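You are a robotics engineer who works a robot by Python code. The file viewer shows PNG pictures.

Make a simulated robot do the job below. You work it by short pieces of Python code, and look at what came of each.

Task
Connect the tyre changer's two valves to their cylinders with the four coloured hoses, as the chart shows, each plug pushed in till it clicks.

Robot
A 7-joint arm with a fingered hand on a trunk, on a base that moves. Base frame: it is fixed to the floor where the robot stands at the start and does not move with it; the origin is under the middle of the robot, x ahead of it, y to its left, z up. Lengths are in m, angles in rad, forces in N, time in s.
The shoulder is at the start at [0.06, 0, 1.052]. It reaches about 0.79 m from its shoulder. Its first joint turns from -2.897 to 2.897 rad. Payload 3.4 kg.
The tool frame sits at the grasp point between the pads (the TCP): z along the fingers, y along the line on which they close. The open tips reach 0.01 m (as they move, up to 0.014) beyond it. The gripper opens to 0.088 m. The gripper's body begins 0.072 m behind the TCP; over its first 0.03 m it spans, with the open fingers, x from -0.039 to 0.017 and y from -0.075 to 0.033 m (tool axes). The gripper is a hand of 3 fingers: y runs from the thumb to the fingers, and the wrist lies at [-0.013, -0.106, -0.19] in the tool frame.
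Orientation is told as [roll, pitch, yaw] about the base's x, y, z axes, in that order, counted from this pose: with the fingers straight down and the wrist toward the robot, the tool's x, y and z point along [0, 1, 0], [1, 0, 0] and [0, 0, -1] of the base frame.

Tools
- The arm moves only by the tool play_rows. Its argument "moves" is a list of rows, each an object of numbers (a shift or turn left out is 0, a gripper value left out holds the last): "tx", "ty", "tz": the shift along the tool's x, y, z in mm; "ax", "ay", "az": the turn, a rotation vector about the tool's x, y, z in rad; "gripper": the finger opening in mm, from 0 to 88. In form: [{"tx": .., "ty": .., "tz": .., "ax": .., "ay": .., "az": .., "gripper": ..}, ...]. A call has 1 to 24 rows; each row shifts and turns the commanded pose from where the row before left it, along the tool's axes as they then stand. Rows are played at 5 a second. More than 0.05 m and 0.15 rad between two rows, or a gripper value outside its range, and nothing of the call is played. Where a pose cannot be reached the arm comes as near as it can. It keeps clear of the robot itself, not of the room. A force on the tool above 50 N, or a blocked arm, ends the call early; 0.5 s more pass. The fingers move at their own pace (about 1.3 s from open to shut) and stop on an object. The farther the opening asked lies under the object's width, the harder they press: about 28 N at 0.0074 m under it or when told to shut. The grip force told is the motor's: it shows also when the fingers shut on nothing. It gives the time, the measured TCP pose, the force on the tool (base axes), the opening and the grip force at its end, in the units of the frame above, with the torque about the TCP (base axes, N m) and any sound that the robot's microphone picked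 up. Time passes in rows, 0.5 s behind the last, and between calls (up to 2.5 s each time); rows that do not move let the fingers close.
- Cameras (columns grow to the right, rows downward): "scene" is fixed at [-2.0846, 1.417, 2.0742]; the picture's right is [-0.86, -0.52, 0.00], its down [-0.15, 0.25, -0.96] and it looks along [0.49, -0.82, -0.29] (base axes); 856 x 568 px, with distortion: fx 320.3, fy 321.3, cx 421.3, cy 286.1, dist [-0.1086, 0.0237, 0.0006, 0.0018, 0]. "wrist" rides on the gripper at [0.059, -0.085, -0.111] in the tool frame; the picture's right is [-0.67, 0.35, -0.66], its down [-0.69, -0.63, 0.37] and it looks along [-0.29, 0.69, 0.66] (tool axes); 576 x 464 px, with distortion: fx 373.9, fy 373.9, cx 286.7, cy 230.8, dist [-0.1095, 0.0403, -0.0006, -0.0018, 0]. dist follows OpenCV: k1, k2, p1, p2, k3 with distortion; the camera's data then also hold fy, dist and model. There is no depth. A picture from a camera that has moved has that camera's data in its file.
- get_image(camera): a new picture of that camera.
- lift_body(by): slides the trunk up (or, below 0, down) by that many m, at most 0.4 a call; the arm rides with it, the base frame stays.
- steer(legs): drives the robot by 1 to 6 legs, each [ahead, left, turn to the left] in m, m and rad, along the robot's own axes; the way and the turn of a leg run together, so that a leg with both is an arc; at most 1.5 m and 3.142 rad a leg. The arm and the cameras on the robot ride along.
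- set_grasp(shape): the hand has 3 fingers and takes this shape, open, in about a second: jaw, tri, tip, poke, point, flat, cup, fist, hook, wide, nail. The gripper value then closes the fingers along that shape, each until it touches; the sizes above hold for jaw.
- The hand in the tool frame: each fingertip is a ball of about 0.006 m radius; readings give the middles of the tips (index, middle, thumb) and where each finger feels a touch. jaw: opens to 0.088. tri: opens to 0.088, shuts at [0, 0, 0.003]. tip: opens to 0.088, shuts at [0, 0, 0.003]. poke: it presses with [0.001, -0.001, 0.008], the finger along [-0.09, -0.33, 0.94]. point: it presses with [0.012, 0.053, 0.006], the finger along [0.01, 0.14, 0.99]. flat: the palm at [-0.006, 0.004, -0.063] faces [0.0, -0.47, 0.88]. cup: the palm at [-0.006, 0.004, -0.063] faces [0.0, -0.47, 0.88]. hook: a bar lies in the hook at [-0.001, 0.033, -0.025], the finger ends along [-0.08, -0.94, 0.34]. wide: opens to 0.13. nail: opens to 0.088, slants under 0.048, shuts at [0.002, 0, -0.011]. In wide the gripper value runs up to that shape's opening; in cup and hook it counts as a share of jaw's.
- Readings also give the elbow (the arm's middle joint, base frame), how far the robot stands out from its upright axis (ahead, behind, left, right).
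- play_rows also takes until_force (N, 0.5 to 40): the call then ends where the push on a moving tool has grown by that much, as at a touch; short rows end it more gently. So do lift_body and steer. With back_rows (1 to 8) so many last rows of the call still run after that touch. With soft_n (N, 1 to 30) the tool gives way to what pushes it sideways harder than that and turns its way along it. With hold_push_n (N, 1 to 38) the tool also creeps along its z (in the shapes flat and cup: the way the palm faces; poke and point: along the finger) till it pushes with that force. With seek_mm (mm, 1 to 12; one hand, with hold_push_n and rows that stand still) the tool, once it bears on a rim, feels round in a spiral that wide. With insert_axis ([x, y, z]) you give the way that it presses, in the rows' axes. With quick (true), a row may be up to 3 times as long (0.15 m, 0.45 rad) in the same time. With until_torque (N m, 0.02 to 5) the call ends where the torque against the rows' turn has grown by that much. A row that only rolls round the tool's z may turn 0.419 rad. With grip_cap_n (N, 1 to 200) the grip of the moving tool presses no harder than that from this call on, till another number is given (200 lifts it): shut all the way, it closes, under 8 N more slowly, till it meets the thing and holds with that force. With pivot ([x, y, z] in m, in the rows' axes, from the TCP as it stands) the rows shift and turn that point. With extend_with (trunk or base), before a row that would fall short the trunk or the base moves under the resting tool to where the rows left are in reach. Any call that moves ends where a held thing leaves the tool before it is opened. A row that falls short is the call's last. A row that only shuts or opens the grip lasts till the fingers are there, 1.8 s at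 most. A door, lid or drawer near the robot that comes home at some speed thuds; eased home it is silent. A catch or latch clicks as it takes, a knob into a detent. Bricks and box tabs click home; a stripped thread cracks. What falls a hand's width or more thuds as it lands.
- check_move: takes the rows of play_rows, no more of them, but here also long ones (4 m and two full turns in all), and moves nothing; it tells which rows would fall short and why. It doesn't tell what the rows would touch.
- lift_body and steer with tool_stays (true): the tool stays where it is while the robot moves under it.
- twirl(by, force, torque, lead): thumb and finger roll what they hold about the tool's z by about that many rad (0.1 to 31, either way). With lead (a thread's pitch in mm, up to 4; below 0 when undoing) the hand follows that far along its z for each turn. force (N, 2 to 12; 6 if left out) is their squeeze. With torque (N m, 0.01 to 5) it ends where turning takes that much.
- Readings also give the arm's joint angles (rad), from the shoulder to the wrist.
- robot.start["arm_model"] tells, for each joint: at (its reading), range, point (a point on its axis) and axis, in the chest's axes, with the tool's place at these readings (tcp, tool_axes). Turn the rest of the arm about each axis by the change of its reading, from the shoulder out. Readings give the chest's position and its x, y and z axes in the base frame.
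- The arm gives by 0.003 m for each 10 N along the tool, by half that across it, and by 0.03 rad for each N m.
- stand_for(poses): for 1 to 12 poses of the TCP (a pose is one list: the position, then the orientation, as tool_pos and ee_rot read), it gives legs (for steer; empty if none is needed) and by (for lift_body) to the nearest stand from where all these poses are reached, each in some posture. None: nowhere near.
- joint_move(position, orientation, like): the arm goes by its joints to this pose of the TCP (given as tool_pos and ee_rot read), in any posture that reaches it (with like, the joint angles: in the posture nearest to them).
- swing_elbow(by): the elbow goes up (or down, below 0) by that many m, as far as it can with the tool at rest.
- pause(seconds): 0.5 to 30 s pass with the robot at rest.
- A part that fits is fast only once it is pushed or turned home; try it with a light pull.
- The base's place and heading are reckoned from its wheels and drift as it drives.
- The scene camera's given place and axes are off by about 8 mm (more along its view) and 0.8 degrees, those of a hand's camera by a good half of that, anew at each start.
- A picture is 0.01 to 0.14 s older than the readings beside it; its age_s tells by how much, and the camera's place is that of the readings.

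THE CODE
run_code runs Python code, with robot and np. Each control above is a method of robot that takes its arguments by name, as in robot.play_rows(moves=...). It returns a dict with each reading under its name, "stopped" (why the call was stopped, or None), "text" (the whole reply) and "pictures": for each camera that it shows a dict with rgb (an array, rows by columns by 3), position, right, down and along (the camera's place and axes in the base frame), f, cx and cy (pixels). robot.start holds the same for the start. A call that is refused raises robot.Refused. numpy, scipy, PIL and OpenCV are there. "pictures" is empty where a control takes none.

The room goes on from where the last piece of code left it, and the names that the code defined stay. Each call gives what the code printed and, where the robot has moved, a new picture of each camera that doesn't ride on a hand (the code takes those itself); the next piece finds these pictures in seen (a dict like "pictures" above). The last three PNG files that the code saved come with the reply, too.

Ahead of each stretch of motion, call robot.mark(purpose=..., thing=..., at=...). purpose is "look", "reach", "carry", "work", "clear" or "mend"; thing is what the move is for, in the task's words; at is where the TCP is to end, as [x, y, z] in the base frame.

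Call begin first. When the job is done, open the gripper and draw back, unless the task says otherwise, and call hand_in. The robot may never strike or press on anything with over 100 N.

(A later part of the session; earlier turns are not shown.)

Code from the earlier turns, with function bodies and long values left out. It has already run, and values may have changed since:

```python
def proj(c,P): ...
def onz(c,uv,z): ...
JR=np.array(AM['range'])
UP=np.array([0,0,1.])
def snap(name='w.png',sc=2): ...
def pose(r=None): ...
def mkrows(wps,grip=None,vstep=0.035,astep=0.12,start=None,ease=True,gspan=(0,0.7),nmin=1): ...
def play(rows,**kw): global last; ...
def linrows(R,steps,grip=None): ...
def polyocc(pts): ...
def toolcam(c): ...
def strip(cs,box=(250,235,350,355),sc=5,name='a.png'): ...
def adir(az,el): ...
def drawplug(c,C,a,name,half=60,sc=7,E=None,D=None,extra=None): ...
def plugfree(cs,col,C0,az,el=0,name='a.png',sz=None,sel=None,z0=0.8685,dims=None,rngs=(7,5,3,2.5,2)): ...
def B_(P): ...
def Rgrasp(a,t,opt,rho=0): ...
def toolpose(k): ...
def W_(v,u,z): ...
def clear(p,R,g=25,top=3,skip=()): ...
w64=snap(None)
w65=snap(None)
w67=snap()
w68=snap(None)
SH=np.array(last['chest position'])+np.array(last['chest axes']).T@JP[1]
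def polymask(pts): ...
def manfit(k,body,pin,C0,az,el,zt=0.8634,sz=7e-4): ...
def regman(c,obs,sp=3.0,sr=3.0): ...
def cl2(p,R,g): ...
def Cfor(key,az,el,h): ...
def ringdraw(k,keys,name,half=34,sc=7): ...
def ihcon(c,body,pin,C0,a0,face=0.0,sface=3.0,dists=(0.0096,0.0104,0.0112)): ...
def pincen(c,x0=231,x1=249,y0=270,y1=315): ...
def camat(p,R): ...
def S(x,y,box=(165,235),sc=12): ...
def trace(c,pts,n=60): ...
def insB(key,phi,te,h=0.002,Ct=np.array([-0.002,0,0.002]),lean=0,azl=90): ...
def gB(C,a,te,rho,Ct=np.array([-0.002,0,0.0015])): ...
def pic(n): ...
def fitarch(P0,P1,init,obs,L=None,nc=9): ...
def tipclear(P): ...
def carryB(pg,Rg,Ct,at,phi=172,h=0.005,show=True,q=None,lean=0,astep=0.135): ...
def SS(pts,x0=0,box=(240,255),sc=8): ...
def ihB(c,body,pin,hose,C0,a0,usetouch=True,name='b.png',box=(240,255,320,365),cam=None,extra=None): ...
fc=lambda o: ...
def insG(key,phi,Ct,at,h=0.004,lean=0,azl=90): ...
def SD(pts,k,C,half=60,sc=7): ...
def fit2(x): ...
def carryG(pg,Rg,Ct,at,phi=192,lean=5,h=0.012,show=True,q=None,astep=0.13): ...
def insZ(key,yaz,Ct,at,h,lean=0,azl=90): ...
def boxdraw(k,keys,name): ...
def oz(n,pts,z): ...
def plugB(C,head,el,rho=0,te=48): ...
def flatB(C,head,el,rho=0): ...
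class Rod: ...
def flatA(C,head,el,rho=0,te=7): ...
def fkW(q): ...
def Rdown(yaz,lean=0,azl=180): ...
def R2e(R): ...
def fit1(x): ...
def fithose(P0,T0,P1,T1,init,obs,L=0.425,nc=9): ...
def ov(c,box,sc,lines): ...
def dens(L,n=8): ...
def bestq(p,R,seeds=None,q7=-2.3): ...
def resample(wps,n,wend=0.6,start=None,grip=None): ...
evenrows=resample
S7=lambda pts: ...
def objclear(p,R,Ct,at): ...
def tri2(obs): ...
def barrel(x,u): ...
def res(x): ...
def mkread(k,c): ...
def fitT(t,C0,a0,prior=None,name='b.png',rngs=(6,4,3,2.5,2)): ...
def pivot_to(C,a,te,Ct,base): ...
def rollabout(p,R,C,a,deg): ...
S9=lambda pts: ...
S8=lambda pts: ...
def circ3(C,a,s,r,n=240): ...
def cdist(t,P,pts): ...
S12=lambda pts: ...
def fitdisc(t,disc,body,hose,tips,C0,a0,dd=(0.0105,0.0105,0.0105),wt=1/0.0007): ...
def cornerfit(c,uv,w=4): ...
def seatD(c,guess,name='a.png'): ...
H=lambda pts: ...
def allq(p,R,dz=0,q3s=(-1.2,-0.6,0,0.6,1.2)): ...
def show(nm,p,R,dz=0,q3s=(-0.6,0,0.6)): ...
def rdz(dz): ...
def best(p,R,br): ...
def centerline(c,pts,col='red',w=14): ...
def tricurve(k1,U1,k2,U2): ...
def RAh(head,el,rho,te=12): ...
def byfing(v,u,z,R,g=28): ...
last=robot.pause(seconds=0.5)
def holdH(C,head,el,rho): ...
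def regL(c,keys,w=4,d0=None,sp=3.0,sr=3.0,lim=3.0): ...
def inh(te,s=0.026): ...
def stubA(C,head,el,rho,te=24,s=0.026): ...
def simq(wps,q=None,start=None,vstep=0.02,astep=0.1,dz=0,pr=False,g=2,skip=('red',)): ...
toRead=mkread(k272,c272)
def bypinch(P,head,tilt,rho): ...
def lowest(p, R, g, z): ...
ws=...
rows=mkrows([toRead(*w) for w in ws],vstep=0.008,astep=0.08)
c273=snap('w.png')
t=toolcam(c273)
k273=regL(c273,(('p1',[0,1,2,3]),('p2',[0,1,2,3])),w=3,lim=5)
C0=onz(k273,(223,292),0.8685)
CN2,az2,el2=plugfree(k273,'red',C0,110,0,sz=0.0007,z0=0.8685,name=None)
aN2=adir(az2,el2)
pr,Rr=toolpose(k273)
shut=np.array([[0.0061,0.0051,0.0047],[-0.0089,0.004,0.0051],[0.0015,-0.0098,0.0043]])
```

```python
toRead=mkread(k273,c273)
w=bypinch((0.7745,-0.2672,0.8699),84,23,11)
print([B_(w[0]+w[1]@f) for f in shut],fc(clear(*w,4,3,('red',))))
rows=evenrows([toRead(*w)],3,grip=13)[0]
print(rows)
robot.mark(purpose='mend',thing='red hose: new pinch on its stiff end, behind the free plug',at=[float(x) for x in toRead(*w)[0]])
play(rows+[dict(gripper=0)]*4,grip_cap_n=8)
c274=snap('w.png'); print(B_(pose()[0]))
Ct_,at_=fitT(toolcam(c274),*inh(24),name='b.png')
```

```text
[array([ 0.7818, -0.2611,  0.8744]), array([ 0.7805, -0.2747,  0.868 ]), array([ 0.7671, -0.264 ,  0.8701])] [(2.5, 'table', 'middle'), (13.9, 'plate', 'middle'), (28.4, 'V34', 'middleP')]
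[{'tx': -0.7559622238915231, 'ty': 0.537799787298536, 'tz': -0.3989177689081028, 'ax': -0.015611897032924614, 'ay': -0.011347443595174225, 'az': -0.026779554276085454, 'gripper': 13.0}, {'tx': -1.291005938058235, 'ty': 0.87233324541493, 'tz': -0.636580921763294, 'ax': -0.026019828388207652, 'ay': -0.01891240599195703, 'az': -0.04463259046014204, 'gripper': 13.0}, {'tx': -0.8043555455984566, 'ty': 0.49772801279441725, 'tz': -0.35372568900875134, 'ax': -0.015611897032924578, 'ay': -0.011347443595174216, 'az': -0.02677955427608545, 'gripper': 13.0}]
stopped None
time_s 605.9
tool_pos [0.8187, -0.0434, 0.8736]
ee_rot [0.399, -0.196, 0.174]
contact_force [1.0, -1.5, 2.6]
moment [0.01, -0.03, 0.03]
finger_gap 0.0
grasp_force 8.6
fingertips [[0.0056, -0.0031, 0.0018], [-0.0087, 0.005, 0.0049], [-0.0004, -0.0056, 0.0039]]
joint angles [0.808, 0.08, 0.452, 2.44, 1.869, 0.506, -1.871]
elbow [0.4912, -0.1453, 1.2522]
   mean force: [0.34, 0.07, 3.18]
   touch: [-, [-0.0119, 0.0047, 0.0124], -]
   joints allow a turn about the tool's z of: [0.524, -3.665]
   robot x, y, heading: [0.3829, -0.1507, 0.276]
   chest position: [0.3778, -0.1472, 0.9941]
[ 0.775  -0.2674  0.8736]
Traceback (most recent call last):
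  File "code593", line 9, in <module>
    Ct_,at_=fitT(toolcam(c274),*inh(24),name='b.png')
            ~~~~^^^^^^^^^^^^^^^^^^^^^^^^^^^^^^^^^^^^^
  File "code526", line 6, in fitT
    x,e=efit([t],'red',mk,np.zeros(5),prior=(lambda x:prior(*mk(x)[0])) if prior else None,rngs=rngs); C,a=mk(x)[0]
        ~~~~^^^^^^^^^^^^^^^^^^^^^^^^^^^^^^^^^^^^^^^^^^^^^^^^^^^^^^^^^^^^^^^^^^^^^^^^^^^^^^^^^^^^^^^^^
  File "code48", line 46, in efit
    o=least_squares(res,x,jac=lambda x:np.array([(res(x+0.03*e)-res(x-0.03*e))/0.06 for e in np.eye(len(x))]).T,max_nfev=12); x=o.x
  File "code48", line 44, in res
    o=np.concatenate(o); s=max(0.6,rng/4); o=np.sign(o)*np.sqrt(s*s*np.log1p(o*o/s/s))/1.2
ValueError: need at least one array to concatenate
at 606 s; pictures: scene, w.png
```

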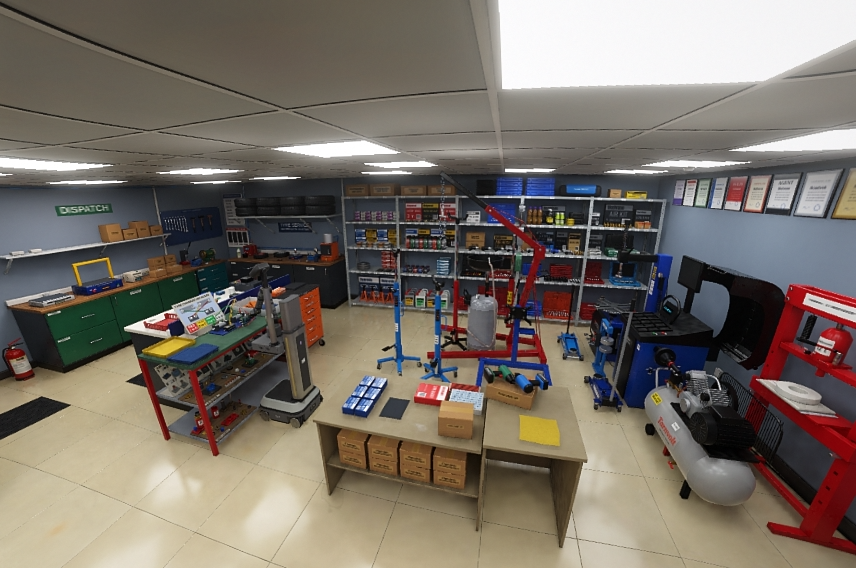

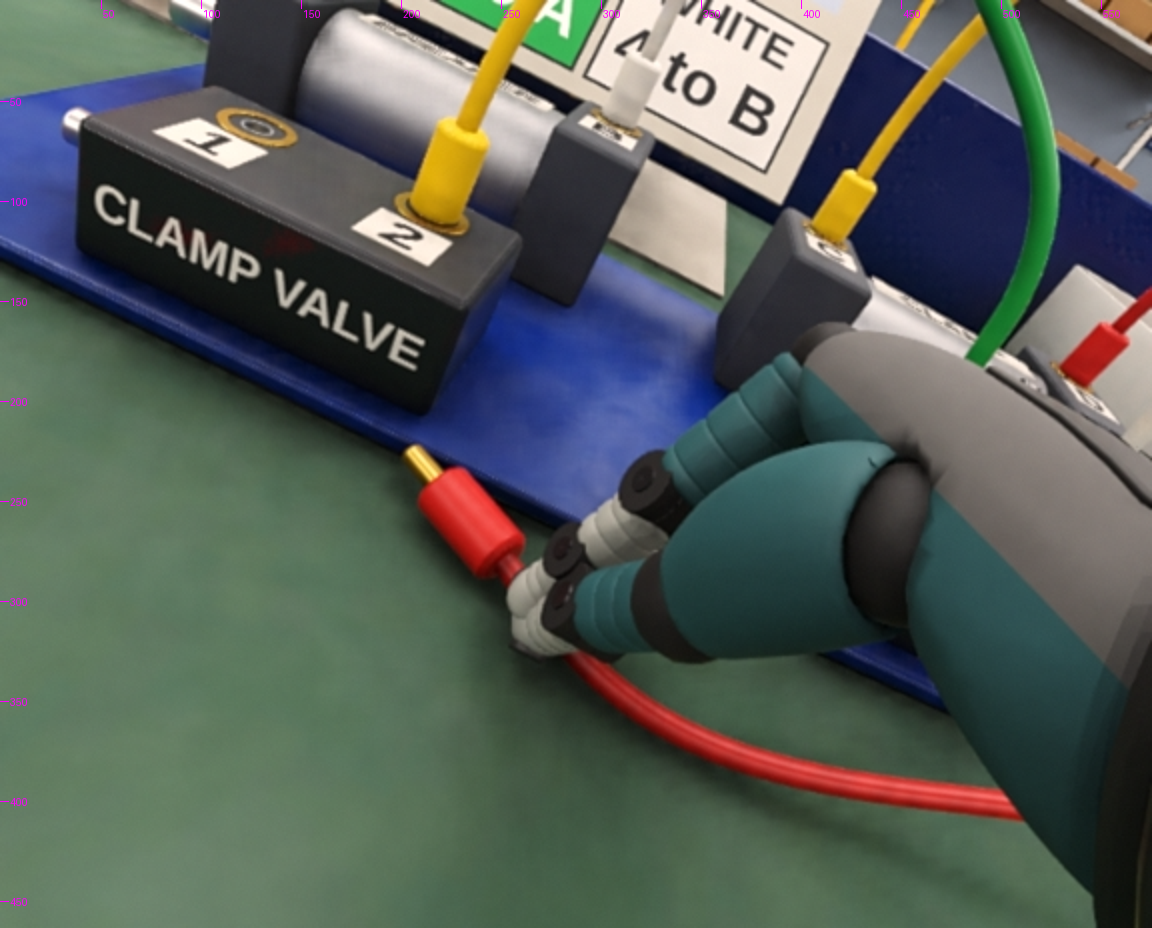

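```python
import linecache,re
n=0
for i in range(1,600):
    L_=linecache.getlines('code%d'%i)
    if not L_: continue
    n+=1
    s=''.join(L_)
    for m in re.finditer(r"robot\.mark\(purpose='(\w+)',\s*thing='([^']*)'",s):
        cap=re.findall(r'grip_cap_n=(\d+\.?\d*)',s)
        print(i,m.group(1),m.group(2)[:70],cap)
print(n)
```

```text
9 reach yellow hose []
12 reach yellow hose plug []
24 reach yellow hose plug []
27 mend yellow hose plug []
33 carry yellow hose plug to port 2 []
35 mend yellow hose plug []
42 carry yellow hose plug to port 2 []
44 mend yellow hose plug []
51 carry yellow hose plug to port C []
57 mend yellow hose plug []
63 reach yellow hose plug []
69 carry yellow hose plug to port 2 []
72 work yellow hose plug into port 2 []
76 clear yellow hose plug []
79 reach yellow hose, second end []
86 mend yellow hose, second end []
98 mend yellow hose plug []
100 mend yellow hose plug []
102 mend yellow hose plug []
105 reach yellow hose plug []
107 reach yellow hose plug []
113 reach yellow hose plug ['22']
113 carry yellow hose plug ['22']
117 mend yellow hose plug ['3']
118 reach yellow hose plug []
124 carry yellow hose plug to port C []
126 work yellow hose plug into port C []
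136 clear yellow hose plug []
136 reach white hose plug []
149 carry white hose plug to port 4 []
155 work white hose plug into port 4 []
166 mend white hose plug []
171 mend white hose []
175 reach white hose plug []
179 work white hose plug ['22']
182 carry white hose plug to port 4 []
188 work white hose plug into port 4 []
197 clear white hose plug in port 4 []
262 reach green hose plug []
268 carry green hose plug to port A []
271 mend green hose plug, set down over the valve edge for a steeper grip []
273 mend green hose plug, picked up again after it slipped []
277 carry green hose plug, set down over the valve edge for a steeper grip ['12']
278 mend green hose plug, let go for a steeper grip []
281 mend green hose plug, gripped anew after it slid off the valve []
287 work green hose plug, rolled into a steeper grip []
290 carry green hose plug to port A []
295 mend green hose plug, set down after it crept out of the fingertips []
297 mend green hose plug, gripped anew []
308 carry green hose plug to port A ['20']
310 work green hose plug into port A []
312 mend green hose plug, set down after it crept out of the fingertips []
313 mend green hose plug, gripped anew []
317 carry green hose plug to port A []
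318 work green hose plug into port A []
321 reach rear face of the green plug in port A []
324 work green hose plug, pushed home in port A []
326 work light pull on the green hose at port A ['14']
328 clear green hose at port A []
334 reach red hose plug []
337 carry red hose plug ['10']
340 carry red hose plug []
346 clear red hose plug []
346 reach green hose plug []
357 reach green hose plug ['22']
360 carry green hose plug ['22']
364 work green hose plug into port 3 []
371 mend green hose plug ['8']
380 mend green hose plug ['4']
383 clear green hose plug ['14']
387 reach green hose plug []
395 reach green hose plug []
404 carry green hose plug ['17']
408 work green hose plug into port 3 []
419 mend green hose: find the dropped plug []
440 mend green hose: reach for the dropped plug []
447 carry green hose: second plug to valve port 3 []
450 carry green hose: second plug to valve port 3 []
455 work green hose: push plug into valve port 3 []
458 work green hose: light pull to check port 3 []
473 clear green hose: let go at port 3 []
474 reach red hose: far plug []
480 carry red hose: first plug toward cylinder port D ['10']
491 carry red hose plug, to a raised rest on valve 3/4 for regripping []
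493 clear red hose plug (resting on valve 3/4) []
503 reach red hose plug []
508 reach red hose plug []
509 reach red hose plug ['22']
512 carry red hose plug to port D []
519 mend red hose plug (slipped onto the cylinder) []
521 mend red hose plug []
523 mend red hose plug, to a free overhang behind block D ['5']
529 mend red hose plug (steeper grip) []
532 mend red hose plug, to the crest of the cylinder for a steeper grip ['4']
537 mend red hose plug (steeper grip) []
539 mend red hose plug (steeper grip) ['22']
542 carry red hose plug to port D []
546 carry red hose plug to port D []
548 work red hose plug into port D []
550 work red hose plug into port D []
551 work red hose plug into port D []
552 work red hose plug in port D (light pull to check) []
553 clear red hose plug in port D []
554 clear red hose plug in port D []
557 reach second red hose plug []
563 reach red hose, just behind its second plug []
572 reach red hose, just behind its free plug []
575 reach red hose, the stiff end behind its free plug ['7']
577 reach red hose, the stiff end behind its free plug ['7']
580 carry red hose, free plug propped on the plate edge for a firm grip []
584 carry red hose, free plug propped on the plate edge for a firm grip []
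585 clear red hose []
590 mend red hose: new pinch on its stiff end, behind the free plug []
593 mend red hose: new pinch on its stiff end, behind the free plug ['8']
594
at 606 s; pictures: none, as the robot has not moved
```

```python
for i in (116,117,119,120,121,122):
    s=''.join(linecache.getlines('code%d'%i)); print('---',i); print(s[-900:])
for nm in ('w65','w66','w67','w68','w70'):
    if nm in globals():
        c=globals()[nm]; print(nm,c['r']['fingertips'],c['r']['finger_gap'],c['r']['grasp_force'],c['r']['time_s'])
strip([w64,w65,w67,w68],(200,240,330,350),4)
```

```text
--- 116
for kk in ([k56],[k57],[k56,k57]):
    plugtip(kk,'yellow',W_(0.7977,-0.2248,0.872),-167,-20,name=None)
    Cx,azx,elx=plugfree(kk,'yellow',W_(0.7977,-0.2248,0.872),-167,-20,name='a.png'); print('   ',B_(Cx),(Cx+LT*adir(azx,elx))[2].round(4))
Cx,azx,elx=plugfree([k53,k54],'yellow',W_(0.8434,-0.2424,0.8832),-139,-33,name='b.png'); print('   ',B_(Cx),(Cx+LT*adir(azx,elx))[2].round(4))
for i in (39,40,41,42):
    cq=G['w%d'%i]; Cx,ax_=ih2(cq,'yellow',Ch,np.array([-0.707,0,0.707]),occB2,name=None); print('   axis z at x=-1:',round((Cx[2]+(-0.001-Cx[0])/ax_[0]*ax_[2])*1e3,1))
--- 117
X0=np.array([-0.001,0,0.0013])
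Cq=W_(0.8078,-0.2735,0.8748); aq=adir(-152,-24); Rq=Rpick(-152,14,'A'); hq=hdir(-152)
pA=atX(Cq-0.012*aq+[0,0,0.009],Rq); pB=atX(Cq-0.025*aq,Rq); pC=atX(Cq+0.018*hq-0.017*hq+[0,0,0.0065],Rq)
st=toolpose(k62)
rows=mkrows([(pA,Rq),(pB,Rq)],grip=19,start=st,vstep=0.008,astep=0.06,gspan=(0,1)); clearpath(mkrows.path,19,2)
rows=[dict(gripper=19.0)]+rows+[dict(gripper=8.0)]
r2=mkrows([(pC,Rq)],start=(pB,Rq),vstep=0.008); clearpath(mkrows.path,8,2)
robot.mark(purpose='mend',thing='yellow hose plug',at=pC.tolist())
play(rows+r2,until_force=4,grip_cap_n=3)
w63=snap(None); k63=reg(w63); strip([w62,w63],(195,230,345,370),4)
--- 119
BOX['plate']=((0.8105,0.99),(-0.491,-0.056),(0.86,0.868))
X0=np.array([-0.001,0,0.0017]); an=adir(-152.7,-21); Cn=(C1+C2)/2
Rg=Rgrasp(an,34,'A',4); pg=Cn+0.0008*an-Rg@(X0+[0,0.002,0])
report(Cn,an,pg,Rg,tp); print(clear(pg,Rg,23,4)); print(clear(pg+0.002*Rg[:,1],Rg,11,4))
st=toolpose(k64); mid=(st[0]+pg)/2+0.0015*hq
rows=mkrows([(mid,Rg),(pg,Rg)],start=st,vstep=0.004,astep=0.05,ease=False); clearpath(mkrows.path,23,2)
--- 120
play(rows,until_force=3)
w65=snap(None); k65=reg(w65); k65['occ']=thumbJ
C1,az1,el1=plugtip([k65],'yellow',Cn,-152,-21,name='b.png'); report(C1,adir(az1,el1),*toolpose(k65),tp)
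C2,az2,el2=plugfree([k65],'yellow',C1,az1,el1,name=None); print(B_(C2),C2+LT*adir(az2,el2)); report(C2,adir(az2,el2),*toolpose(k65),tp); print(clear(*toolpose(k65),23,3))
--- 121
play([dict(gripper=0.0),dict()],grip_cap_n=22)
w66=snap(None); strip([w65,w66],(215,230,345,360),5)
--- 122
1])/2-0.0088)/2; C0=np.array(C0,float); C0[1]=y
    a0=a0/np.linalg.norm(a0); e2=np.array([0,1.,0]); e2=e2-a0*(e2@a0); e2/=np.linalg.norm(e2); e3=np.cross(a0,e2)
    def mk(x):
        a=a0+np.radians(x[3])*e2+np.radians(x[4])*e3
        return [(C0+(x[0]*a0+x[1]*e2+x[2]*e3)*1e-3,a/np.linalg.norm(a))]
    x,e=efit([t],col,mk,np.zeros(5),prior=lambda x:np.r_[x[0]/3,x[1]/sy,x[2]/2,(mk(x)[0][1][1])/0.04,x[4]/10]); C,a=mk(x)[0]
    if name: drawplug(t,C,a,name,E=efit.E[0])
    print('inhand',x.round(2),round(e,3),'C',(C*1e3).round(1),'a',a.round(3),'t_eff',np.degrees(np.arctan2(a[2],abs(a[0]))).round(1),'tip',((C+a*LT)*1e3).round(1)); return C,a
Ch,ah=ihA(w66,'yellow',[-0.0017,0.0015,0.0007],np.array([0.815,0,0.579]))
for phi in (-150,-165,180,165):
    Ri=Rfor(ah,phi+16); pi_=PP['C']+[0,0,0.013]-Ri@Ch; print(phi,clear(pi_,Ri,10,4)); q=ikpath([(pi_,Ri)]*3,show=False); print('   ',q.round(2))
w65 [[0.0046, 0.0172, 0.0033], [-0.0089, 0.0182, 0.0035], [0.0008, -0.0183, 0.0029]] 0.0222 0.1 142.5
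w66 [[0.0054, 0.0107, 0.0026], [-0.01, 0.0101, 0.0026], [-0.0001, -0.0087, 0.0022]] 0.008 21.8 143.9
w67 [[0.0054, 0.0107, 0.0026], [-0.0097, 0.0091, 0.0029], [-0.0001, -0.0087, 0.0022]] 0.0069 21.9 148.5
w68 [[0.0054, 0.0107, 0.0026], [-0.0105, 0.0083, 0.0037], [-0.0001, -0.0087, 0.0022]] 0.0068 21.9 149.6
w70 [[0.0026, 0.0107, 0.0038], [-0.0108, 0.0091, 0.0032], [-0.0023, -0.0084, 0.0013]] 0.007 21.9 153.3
at 606 s; pictures: none, as the robot has not moved
```

```python
p,R=pose()
robot.mark(purpose='mend',thing='red hose: let go of the skewed pinch, to grip the plug body',at=[float(x) for x in p+0.002*UP])
rows=linrows(R,[[0,0,0.001],[0,0,0.001],[0,0,0]])
for r_,g_ in zip(rows,(10,18,25)): r_['gripper']=float(g_)
play(rows)
c275=snap('w.png'); print(B_(pose()[0]))
```

```text
stopped None
time_s 607.4
tool_pos [0.8177, -0.0443, 0.8761]
ee_rot [0.401, -0.192, 0.175]
contact_force [0.7, 0.3, -0.4]
moment [0.03, -0.04, 0.03]
finger_gap 0.0267
grasp_force 0.1
fingertips [[0.0057, 0.0185, 0.003], [-0.0087, 0.0195, 0.0033], [-0.0004, -0.019, 0.0024]]
joint angles [0.808, 0.073, 0.452, 2.442, 1.859, 0.506, -1.857]
elbow [0.4867, -0.1419, 1.2541]
   joints allow a turn about the tool's z of: [0.524, -3.665]
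   robot x, y, heading: [0.3829, -0.1507, 0.276]
   chest position: [0.378, -0.147, 0.9941]
[ 0.7738 -0.268   0.8761]
at 607 s; pictures: scene, w.png
```

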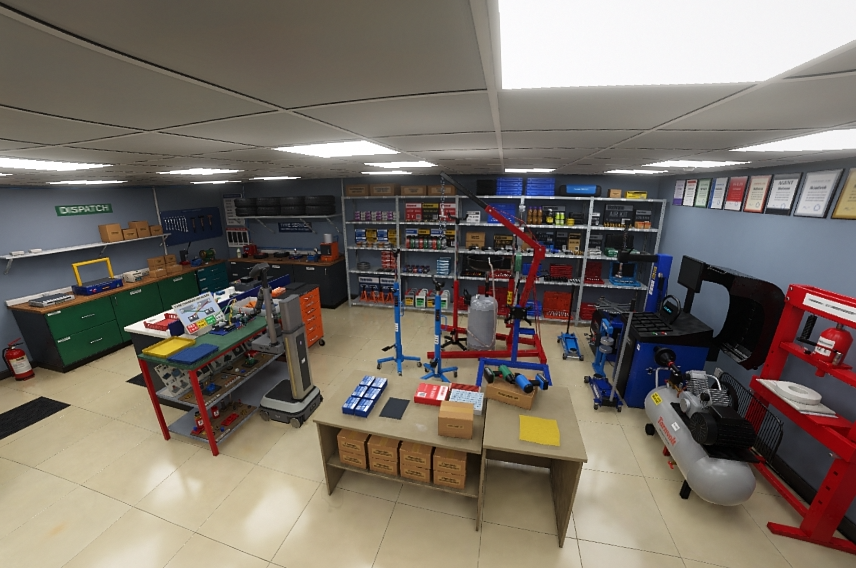

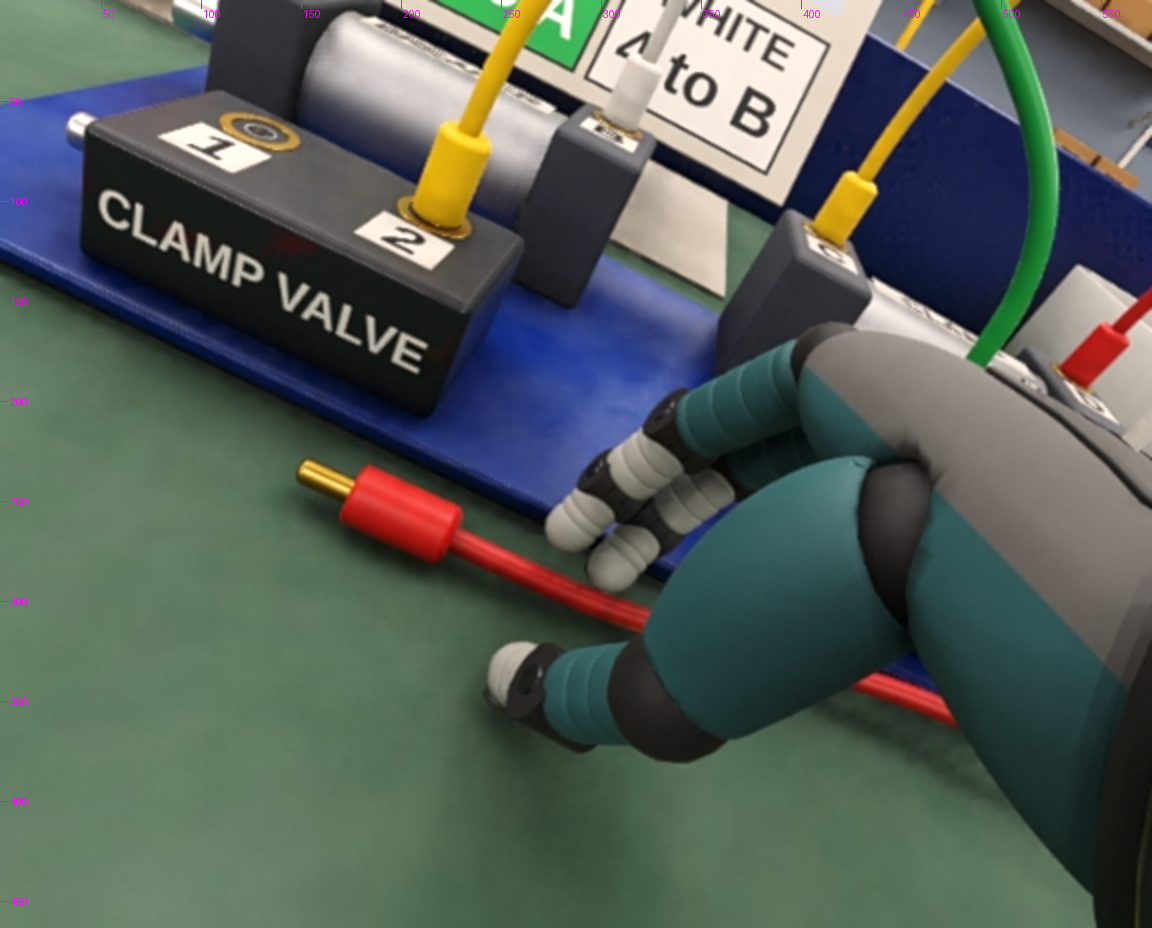

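```python
KEY=(('p1',[0,2,3]),('p2',[0,2,3]))
k275=regL(c275,KEY,w=3,lim=5)
C0=onz(k275,(201,257),0.8685)
CN2,az2,el2=plugfree(k275,'red',C0,108,0,sz=0.0007,z0=0.8685); aN2=adir(az2,el2)
print(B_(CN2),az2-16,el2)
pr,Rr=toolpose(k275); print([B_(pr+Rr@np.array(f)) for f in last['fingertips']])
CtA=np.array([-0.0023,0.0005,0.0026])
def bodyA(C,head,el,rho,te=32,s=0.001,dw=0):
    a=np.array([np.cos(np.radians(te)),0,np.sin(np.radians(te))]); R=Rgrasp(adir(head+16,el),te,'A',rho); return W_(*C)-R@(CtA+s*a)+dw*UP,R
for head in (92,84,76):
  for g in (24,12):
    w=bodyA(B_(CN2),head,el2,11,dw=0.001); print(head,g,fc(clear(*w,g,4,('red',))))
tc13=np.array([[0.005,0.0125,0.003],[-0.0095,0.0125,0.0033],[0,-0.0125,0.0024]])
print([B_(w[0]+w[1]@f) for f in tc13])
print(np.linalg.norm(w[0]+w[1]@np.array([-0.013,-0.106,-0.19])-W_(0.384,-0.245,0.99)))
```

```text
d [-1.2 -2.  -0.1  1.3 -0.4  0.5] res [ 0.4  0.7 -1.5 -2.8  0.8  0.7  0.4  0.3 -0.   0.8 -0.1  0.2] tool-read [ 0.6 -0.4  0.5]
plug [ 0.8183 -0.005   0.8688] az 106.0 el -1.3 err 0.138 []
[ 0.7853 -0.2304  0.8688] 90.00453115379077 -1.3089889364346896
[array([ 0.7932, -0.2639,  0.8797]), array([ 0.794 , -0.2771,  0.8741]), array([ 0.7564, -0.2658,  0.8706])]
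92 24 [(-1.7, 'plate', 'middle'), (-0.2, 'table', 'thumb'), (3.1, 'V12', 'index'), (35.8, 'y2plug', 'index')]
92 12 [(-0.1, 'table', 'middle'), (1.6, 'plate', 'middle'), (4.2, 'V12', 'index'), (37.6, 'y2plug', 'index')]
84 24 [(-0.5, 'plate', 'middle'), (-0.2, 'table', 'thumb'), (6.9, 'V12', 'index'), (39.5, 'y2plug', 'index')]
84 12 [(-0.1, 'table', 'middle'), (2.8, 'plate', 'middle'), (8.2, 'V12', 'index'), (41.1, 'y2plug', 'index')]
76 24 [(-0.2, 'table', 'thumb'), (1.2, 'plate', 'middle'), (10.1, 'V12', 'index'), (42.0, 'sp34', 'middleP')]
76 12 [(-0.1, 'table', 'middle'), (4.4, 'plate', 'middle'), (11.7, 'V12', 'index'), (43.4, 'sp34', 'middleP')]
[array([ 0.7974, -0.2277,  0.8754]), array([ 0.7959, -0.24  ,  0.8679]), array([ 0.7729, -0.2265,  0.8687])]
0.25178964044919283
at 607 s; pictures: a.png
```

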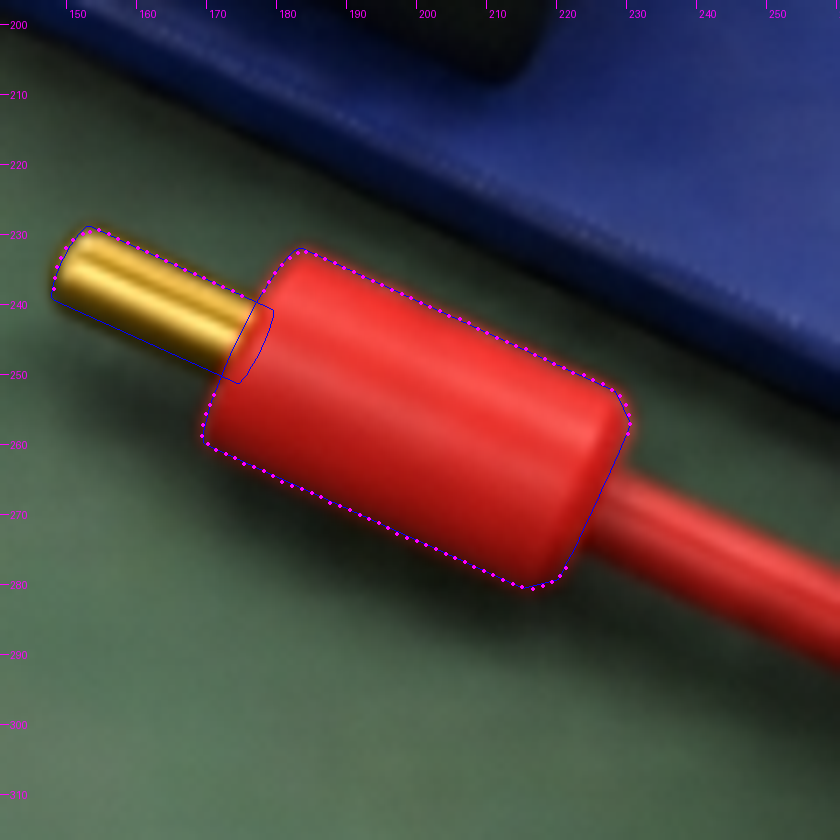

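```python
print(JR.round(2)); print(B_(SH), np.linalg.norm(pr+Rr@np.array([-0.013,-0.106,-0.19])-W_(0.384,-0.245,0.99)))
for head in (84,90,96):
  for v in (0.775,0.780):
    w=bodyA((v,-0.232,0.8688),head,-1,11,dw=0.001)
    print(head,v,fc(clear(*w,24,3,('red',)))); simq([w],start=(pr,Rr),vstep=0.006)
    print(robot.check_move(moves=mkrows([w]))['text'][:200])
```

```text
[[-2.86  2.86]
 [-1.47  2.06]
 [-2.57  2.57]
 [ 0.03  2.57]
 [-2.86  2.86]
 [-2.01  2.01]
 [-3.    3.  ]]
[ 0.3843 -0.2462  1.0528] 0.2646696376726616
84 0.775 [(-0.2, 'table', 'thumb'), (7.8, 'plate', 'middle'), (13.8, 'V12', 'index')]
 n 9 min|q6| 0.51 maxdq 0.01 err 0.0 [ 0.79  0.13  0.48  2.46  1.94  0.59 -1.87]
every row is in reach
fingertips at the last pose, as now bent (base frame): [[0.825, 0.0, 0.876], [0.829, -0.012, 0.869], [0.79, -0.011, 0.867]]
84 0.78 [(-0.2, 'table', 'thumb'), (3.9, 'plate', 'middle'), (11.1, 'V12', 'index')]
 n 9 min|q6| 0.51 maxdq 0.01 err 0.0 [ 0.78  0.14  0.48  2.44  1.94  0.58 -1.87]
every row is in reach
fingertips at the last pose, as now bent (base frame): [[0.83, 0.001, 0.876], [0.834, -0.01, 0.869], [0.795, -0.01, 0.867]]
90 0.775 [(-0.2, 'table', 'thumb'), (6.5, 'plate', 'middle'), (10.6, 'V12', 'index')]
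 n 9 min|q6| 0.51 maxdq 0.02 err 0.0 [ 0.81  0.17  0.46  2.4   1.76  0.65 -1.8 ]
every row is in reach
fingertips at the last pose, as now bent (base frame): [[0.825, 0.002, 0.876], [0.829, -0.009, 0.869], [0.79, -0.013, 0.867]]
90 0.78 [(-0.2, 'table', 'thumb'), (3.0, 'plate', 'middle'), (8.0, 'V12', 'index')]
 n 9 min|q6| 0.51 maxdq 0.02 err 0.0 [ 0.8   0.19  0.46  2.38  1.75  0.64 -1.79]
every row is in reach
fingertips at the last pose, as now bent (base frame): [[0.829, 0.003, 0.876], [0.834, -0.008, 0.869], [0.795, -0.012, 0.867]]
96 0.775 [(-0.2, 'table', 'thumb'), (5.6, 'plate', 'middle'), (7.8, 'V12', 'index')]
 n 9 min|q6| 0.51 maxdq 0.04 err 0.0 [ 0.82  0.22  0.45  2.34  1.59  0.7  -1.74]
every row is in reach
fingertips at the last pose, as now bent (base frame): [[0.823, 0.003, 0.876], [0.829, -0.007, 0.869], [0.791, -0.015, 0.867]]
96 0.78 [(-0.2, 'table', 'thumb'), (2.2, 'plate', 'middle'), (4.7, 'V12', 'index')]
 n 9 min|q6| 0.51 maxdq 0.04 err 0.0 [ 0.81  0.24  0.45  2.32  1.59  0.69 -1.73]
every row is in reach
fingertips at the last pose, as now bent (base frame): [[0.828, 0.005, 0.876], [0.834, -0.006, 0.869], [0.796, -0.014, 0.867]]
at 608 s; pictures: scene
```

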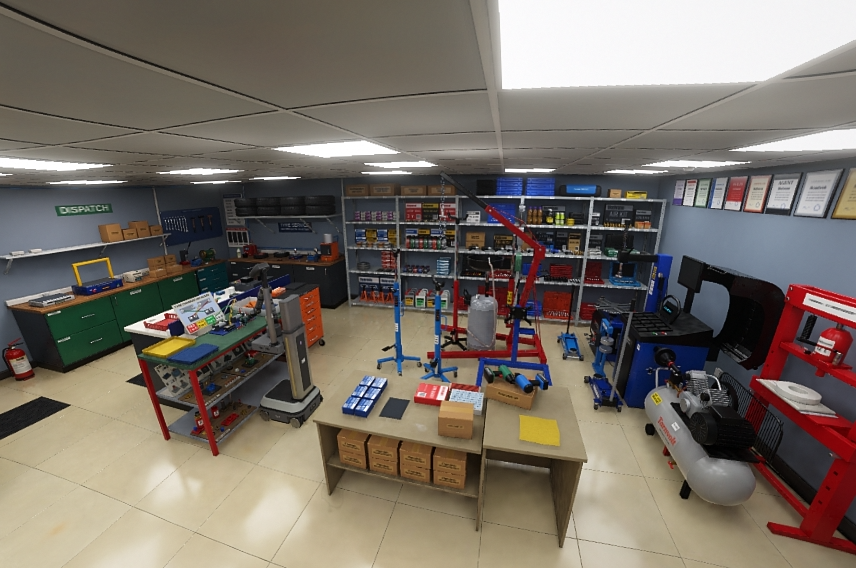

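```python
toRead=mkread(k275,c275)
fm=np.array([-0.0092,0.0195,0.0033])
def bymid(P,head,tilt,rho):
    R=Rgrasp(adir(head+16,0),tilt,'A',rho); return W_(*P)-R@fm,R
wf=bodyA((0.7765,-0.2325,0.8688),91,-1,10,dw=0.0028)
ws=[bymid((0.7885,-0.274,0.8718),86,27,7),bymid((0.7842,-0.268,0.8708),88,29,6),bymid((0.7925,-0.255,0.8715),90,31,8),wf]
simq(ws,start=(pr,Rr),vstep=0.006,astep=0.06,pr=True,g=26)
rows=mkrows([toRead(*w) for w in ws],vstep=0.006,astep=0.06); print(len(rows))
robot.mark(purpose='mend',thing='red hose: grip on the body of its free plug',at=[float(x) for x in mkrows.path[-1][0]])
play(rows,until_force=4)
c276=snap('w.png'); print(B_(pose()[0]))
```

```text
[ 0.7735 -0.268   0.8766] [ 0.82  0.08  0.45  2.43  1.8   0.52 -1.81] 0.0 [(3.3, 'table', 'thumb'), (10.5, 'plate', 'middle')]
[ 0.7714 -0.2672  0.8766] [ 0.82  0.09  0.44  2.41  1.7   0.54 -1.71] 0.0 [(3.8, 'table', 'thumb'), (11.2, 'plate', 'middle')]
[ 0.7684 -0.2657  0.8765] [ 0.83  0.11  0.43  2.39  1.59  0.57 -1.61] 0.0 [(3.7, 'table', 'middle'), (12.4, 'plate', 'middle')]
[ 0.7644 -0.2617  0.8761] [ 0.84  0.12  0.43  2.38  1.54  0.61 -1.57] 0.0 [(2.9, 'table', 'middle'), (14.2, 'plate', 'middle')]
[ 0.7659 -0.2581  0.8761] [ 0.84  0.13  0.43  2.37  1.55  0.62 -1.58] 0.0 [(2.9, 'table', 'middle'), (13.0, 'plate', 'middle')]
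[ 0.7693 -0.2538  0.8762] [ 0.84  0.15  0.43  2.36  1.56  0.63 -1.61] 0.0 [(3.1, 'table', 'middle'), (10.6, 'plate', 'middle')]
[ 0.772  -0.2492  0.8763] [ 0.83  0.17  0.44  2.36  1.58  0.65 -1.63] 0.0 [(3.4, 'table', 'middle'), (8.5, 'plate', 'middle')]
[ 0.7734 -0.2444  0.8761] [ 0.83  0.17  0.45  2.36  1.61  0.64 -1.66] 0.0 [(3.4, 'table', 'middle'), (7.5, 'plate', 'middle')]
[ 0.7745 -0.2395  0.8757] [ 0.82  0.17  0.46  2.37  1.64  0.64 -1.69] 0.0 [(2.9, 'table', 'thumb'), (6.6, 'plate', 'middle')]
[ 0.7752 -0.2352  0.8752] [ 0.82  0.18  0.46  2.37  1.67  0.64 -1.72] 0.0 [(2.2, 'table', 'thumb'), (5.9, 'plate', 'middle')]
[ 0.7754 -0.2329  0.8749] [ 0.81  0.18  0.47  2.37  1.68  0.64 -1.73] 0.0 [(1.8, 'table', 'thumb'), (5.7, 'plate', 'middle')]
 n 11 min|q6| 0.51 maxdq 0.1 err 0.0 [ 0.81  0.18  0.47  2.37  1.68  0.64 -1.73]
11
stopped None
time_s 610.5
tool_pos [0.8078, -0.0097, 0.8733]
ee_rot [0.544, -0.168, 0.294]
contact_force [0.3, -0.2, 1.2]
moment [0.0, 0.02, -0.01]
finger_gap 0.026
grasp_force 0.0
fingertips [[0.0057, 0.0185, 0.003], [-0.0094, 0.0185, 0.0024], [-0.0004, -0.019, 0.0024]]
joint angles [0.803, 0.178, 0.457, 2.377, 1.684, 0.639, -1.726]
elbow [0.5134, -0.1554, 1.2436]
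   touch: [-, -, [-0.0038, -0.0198, 0.0086]]
   joints allow a turn about the tool's z of: [0.524, -3.491]
   robot x, y, heading: [0.3829, -0.1507, 0.276]
   chest position: [0.378, -0.1471, 0.9941]
[ 0.7738 -0.232   0.8733]
at 610 s; pictures: scene, w.png
```

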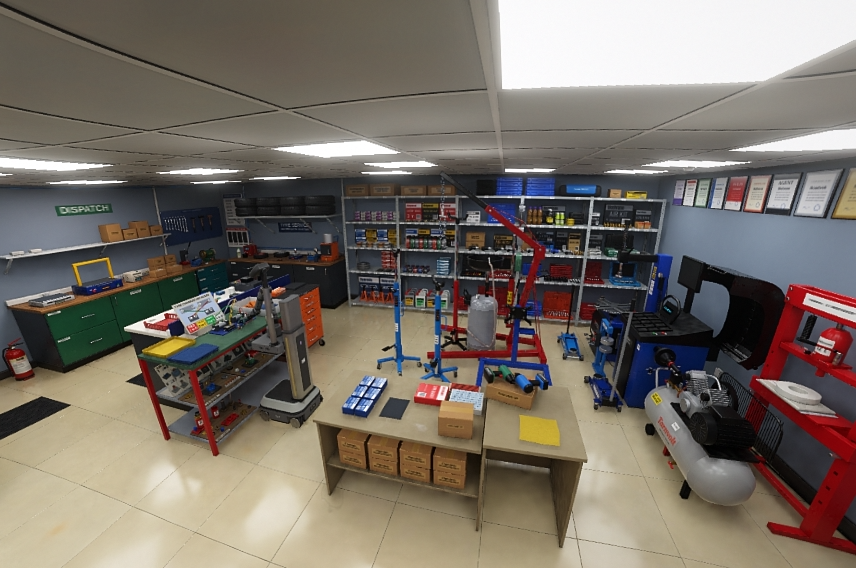

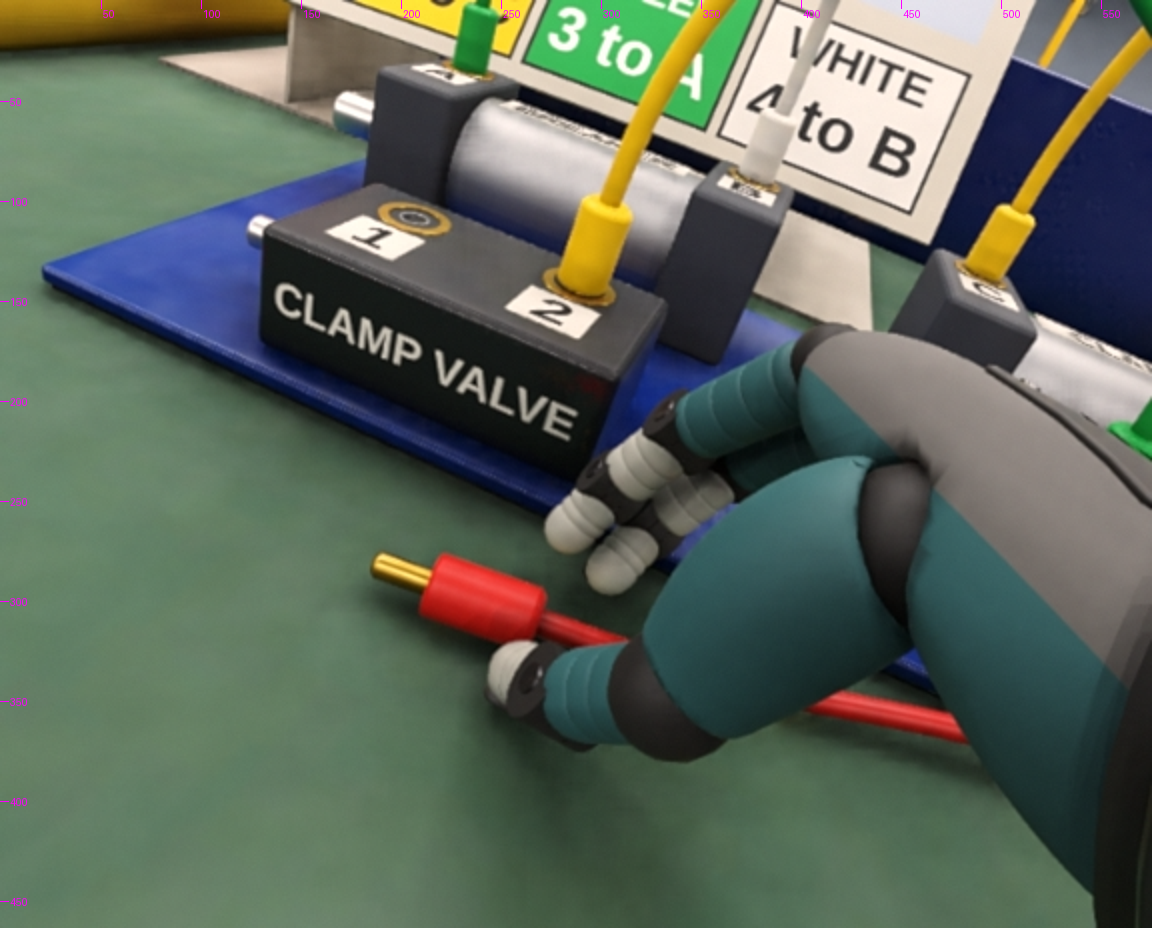

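```python
KEY=(('p1',[0,3]),('p2',[0,2,3]))
k276=regL(c276,KEY,w=3,lim=5)
k276['occ']=polyocc([(240,322),(250,318),(270,319),(320,318),(320,400),(240,400)])
C0=onz(k276,(242,299),0.8685)
CN2,az2,el2=plugfree(k276,'red',C0,108,0,sz=0.0007,z0=0.8685); aN2=adir(az2,el2)
print(B_(CN2),az2-16,el2)
pr,Rr=toolpose(k276); print([B_(pr+Rr@np.array(f)) for f in last['fingertips']]); print(B_(pr+Rr@np.array([-0.0038,-0.0198,0.0086])))
print((Rr.T@(CN2-pr)*1e3).round(1),Rr.T@aN2)
for head in (86,92,98):
    w=bodyA(B_(CN2),head,el2,11,dw=0.001); print(head,fc(clear(*w,22,4,('red',))))
```

```text
d [ 1.9  1.2 -1.1  0.3  0.  -1.1] res [ 2.1  0.1 -2.  -0.5 -0.7 -0.   0.4 -0.   0.2  0.3] tool-read [ 3.5  0.8 -0.2]
plug [0.8018 0.0044 0.8683] az 112.3 el -1.6 err 0.14 []
[ 0.772  -0.2168  0.8683] 96.30885871515297 -1.6101883042538965
[array([ 0.7954, -0.2245,  0.8765]), array([ 0.7968, -0.2377,  0.8693]), array([ 0.7589, -0.2306,  0.8677])]
[ 0.7593 -0.2303  0.8606]
[10.3 -5.8 10.8] [ 0.8452626  -0.09796236  0.52529469]
86 [(-0.5, 'table', 'thumb'), (7.4, 'V12', 'index'), (10.1, 'plate', 'middle'), (41.9, 'y2plug', 'index')]
92 [(-0.5, 'table', 'thumb'), (6.8, 'V12', 'index'), (9.0, 'plate', 'middle'), (40.1, 'y2plug', 'index')]
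98 [(-0.5, 'table', 'thumb'), (6.3, 'V12', 'middle'), (8.1, 'plate', 'middle'), (38.7, 'y2plug', 'index')]
at 610 s; pictures: a.png
```

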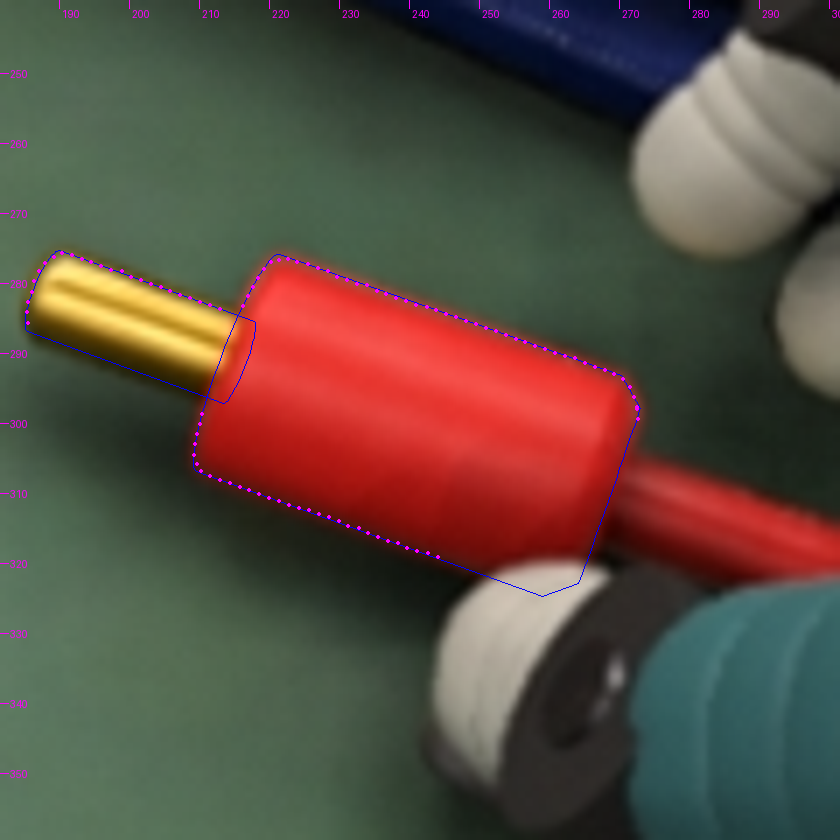

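```python
toRead=mkread(k276,c276)
tc13=np.array([[0.0055,0.0122,0.003],[-0.0095,0.0122,0.0033],[0,-0.0125,0.0024]])
for rho in (8,10,12,14):
    w=bodyA(B_(CN2),95,el2,rho,dw=0.001); print(rho,[(w[0]+w[1]@f)[2].round(4) for f in tc13])
wf=bodyA(B_(CN2),95,el2,11,dw=0.0012)
w1=bodyA(B_(CN2-0.008*aN2)+np.array([0.001,0,0]),93,el2,10.5,dw=0.003)
rows=mkrows([toRead(*w1),toRead(*wf)],vstep=0.005,astep=0.05,grip=20,gspan=(0.6,1)); print(len(rows))
robot.mark(purpose='mend',thing='red hose: grip on the body of its free plug',at=[float(x) for x in mkrows.path[-1][0]])
play(rows,until_force=5)
c277=snap('w.png'); print(B_(pose()[0]))
t=toolcam(c277); a32=np.array([np.cos(np.radians(32)),0,np.sin(np.radians(32))])
drawplug(t,CtA+0.001*a32+wf[1].T@(-0.0012*UP),a32,'a.png',half=55,sc=8)
```

```text
8 [np.float64(0.8745), np.float64(0.8668), np.float64(0.8688)]
10 [np.float64(0.8749), np.float64(0.8672), np.float64(0.8684)]
12 [np.float64(0.8753), np.float64(0.8676), np.float64(0.8679)]
14 [np.float64(0.8756), np.float64(0.868), np.float64(0.8675)]
6
stopped None
time_s 612.2
tool_pos [0.7985, 0.0017, 0.875]
ee_rot [0.525, -0.194, 0.38]
contact_force [0.6, 0.4, 0.8]
moment [0.0, 0.0, -0.01]
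finger_gap 0.0186
grasp_force 0.0
fingertips [[0.0048, 0.0145, 0.003], [-0.009, 0.0159, 0.0029], [-0.0002, -0.0162, 0.0028]]
joint angles [0.791, 0.176, 0.466, 2.386, 1.665, 0.672, -1.773]
elbow [0.5105, -0.1544, 1.2467]
   touch: [-, -, [-0.0042, -0.018, 0.0094]]
   joints allow a turn about the tool's z of: [0.524, -3.491]
   robot x, y, heading: [0.3829, -0.1507, 0.276]
   chest position: [0.378, -0.1471, 0.9941]
[ 0.768  -0.2185  0.875 ]
at 612 s; pictures: scene, w.png, a.png
```

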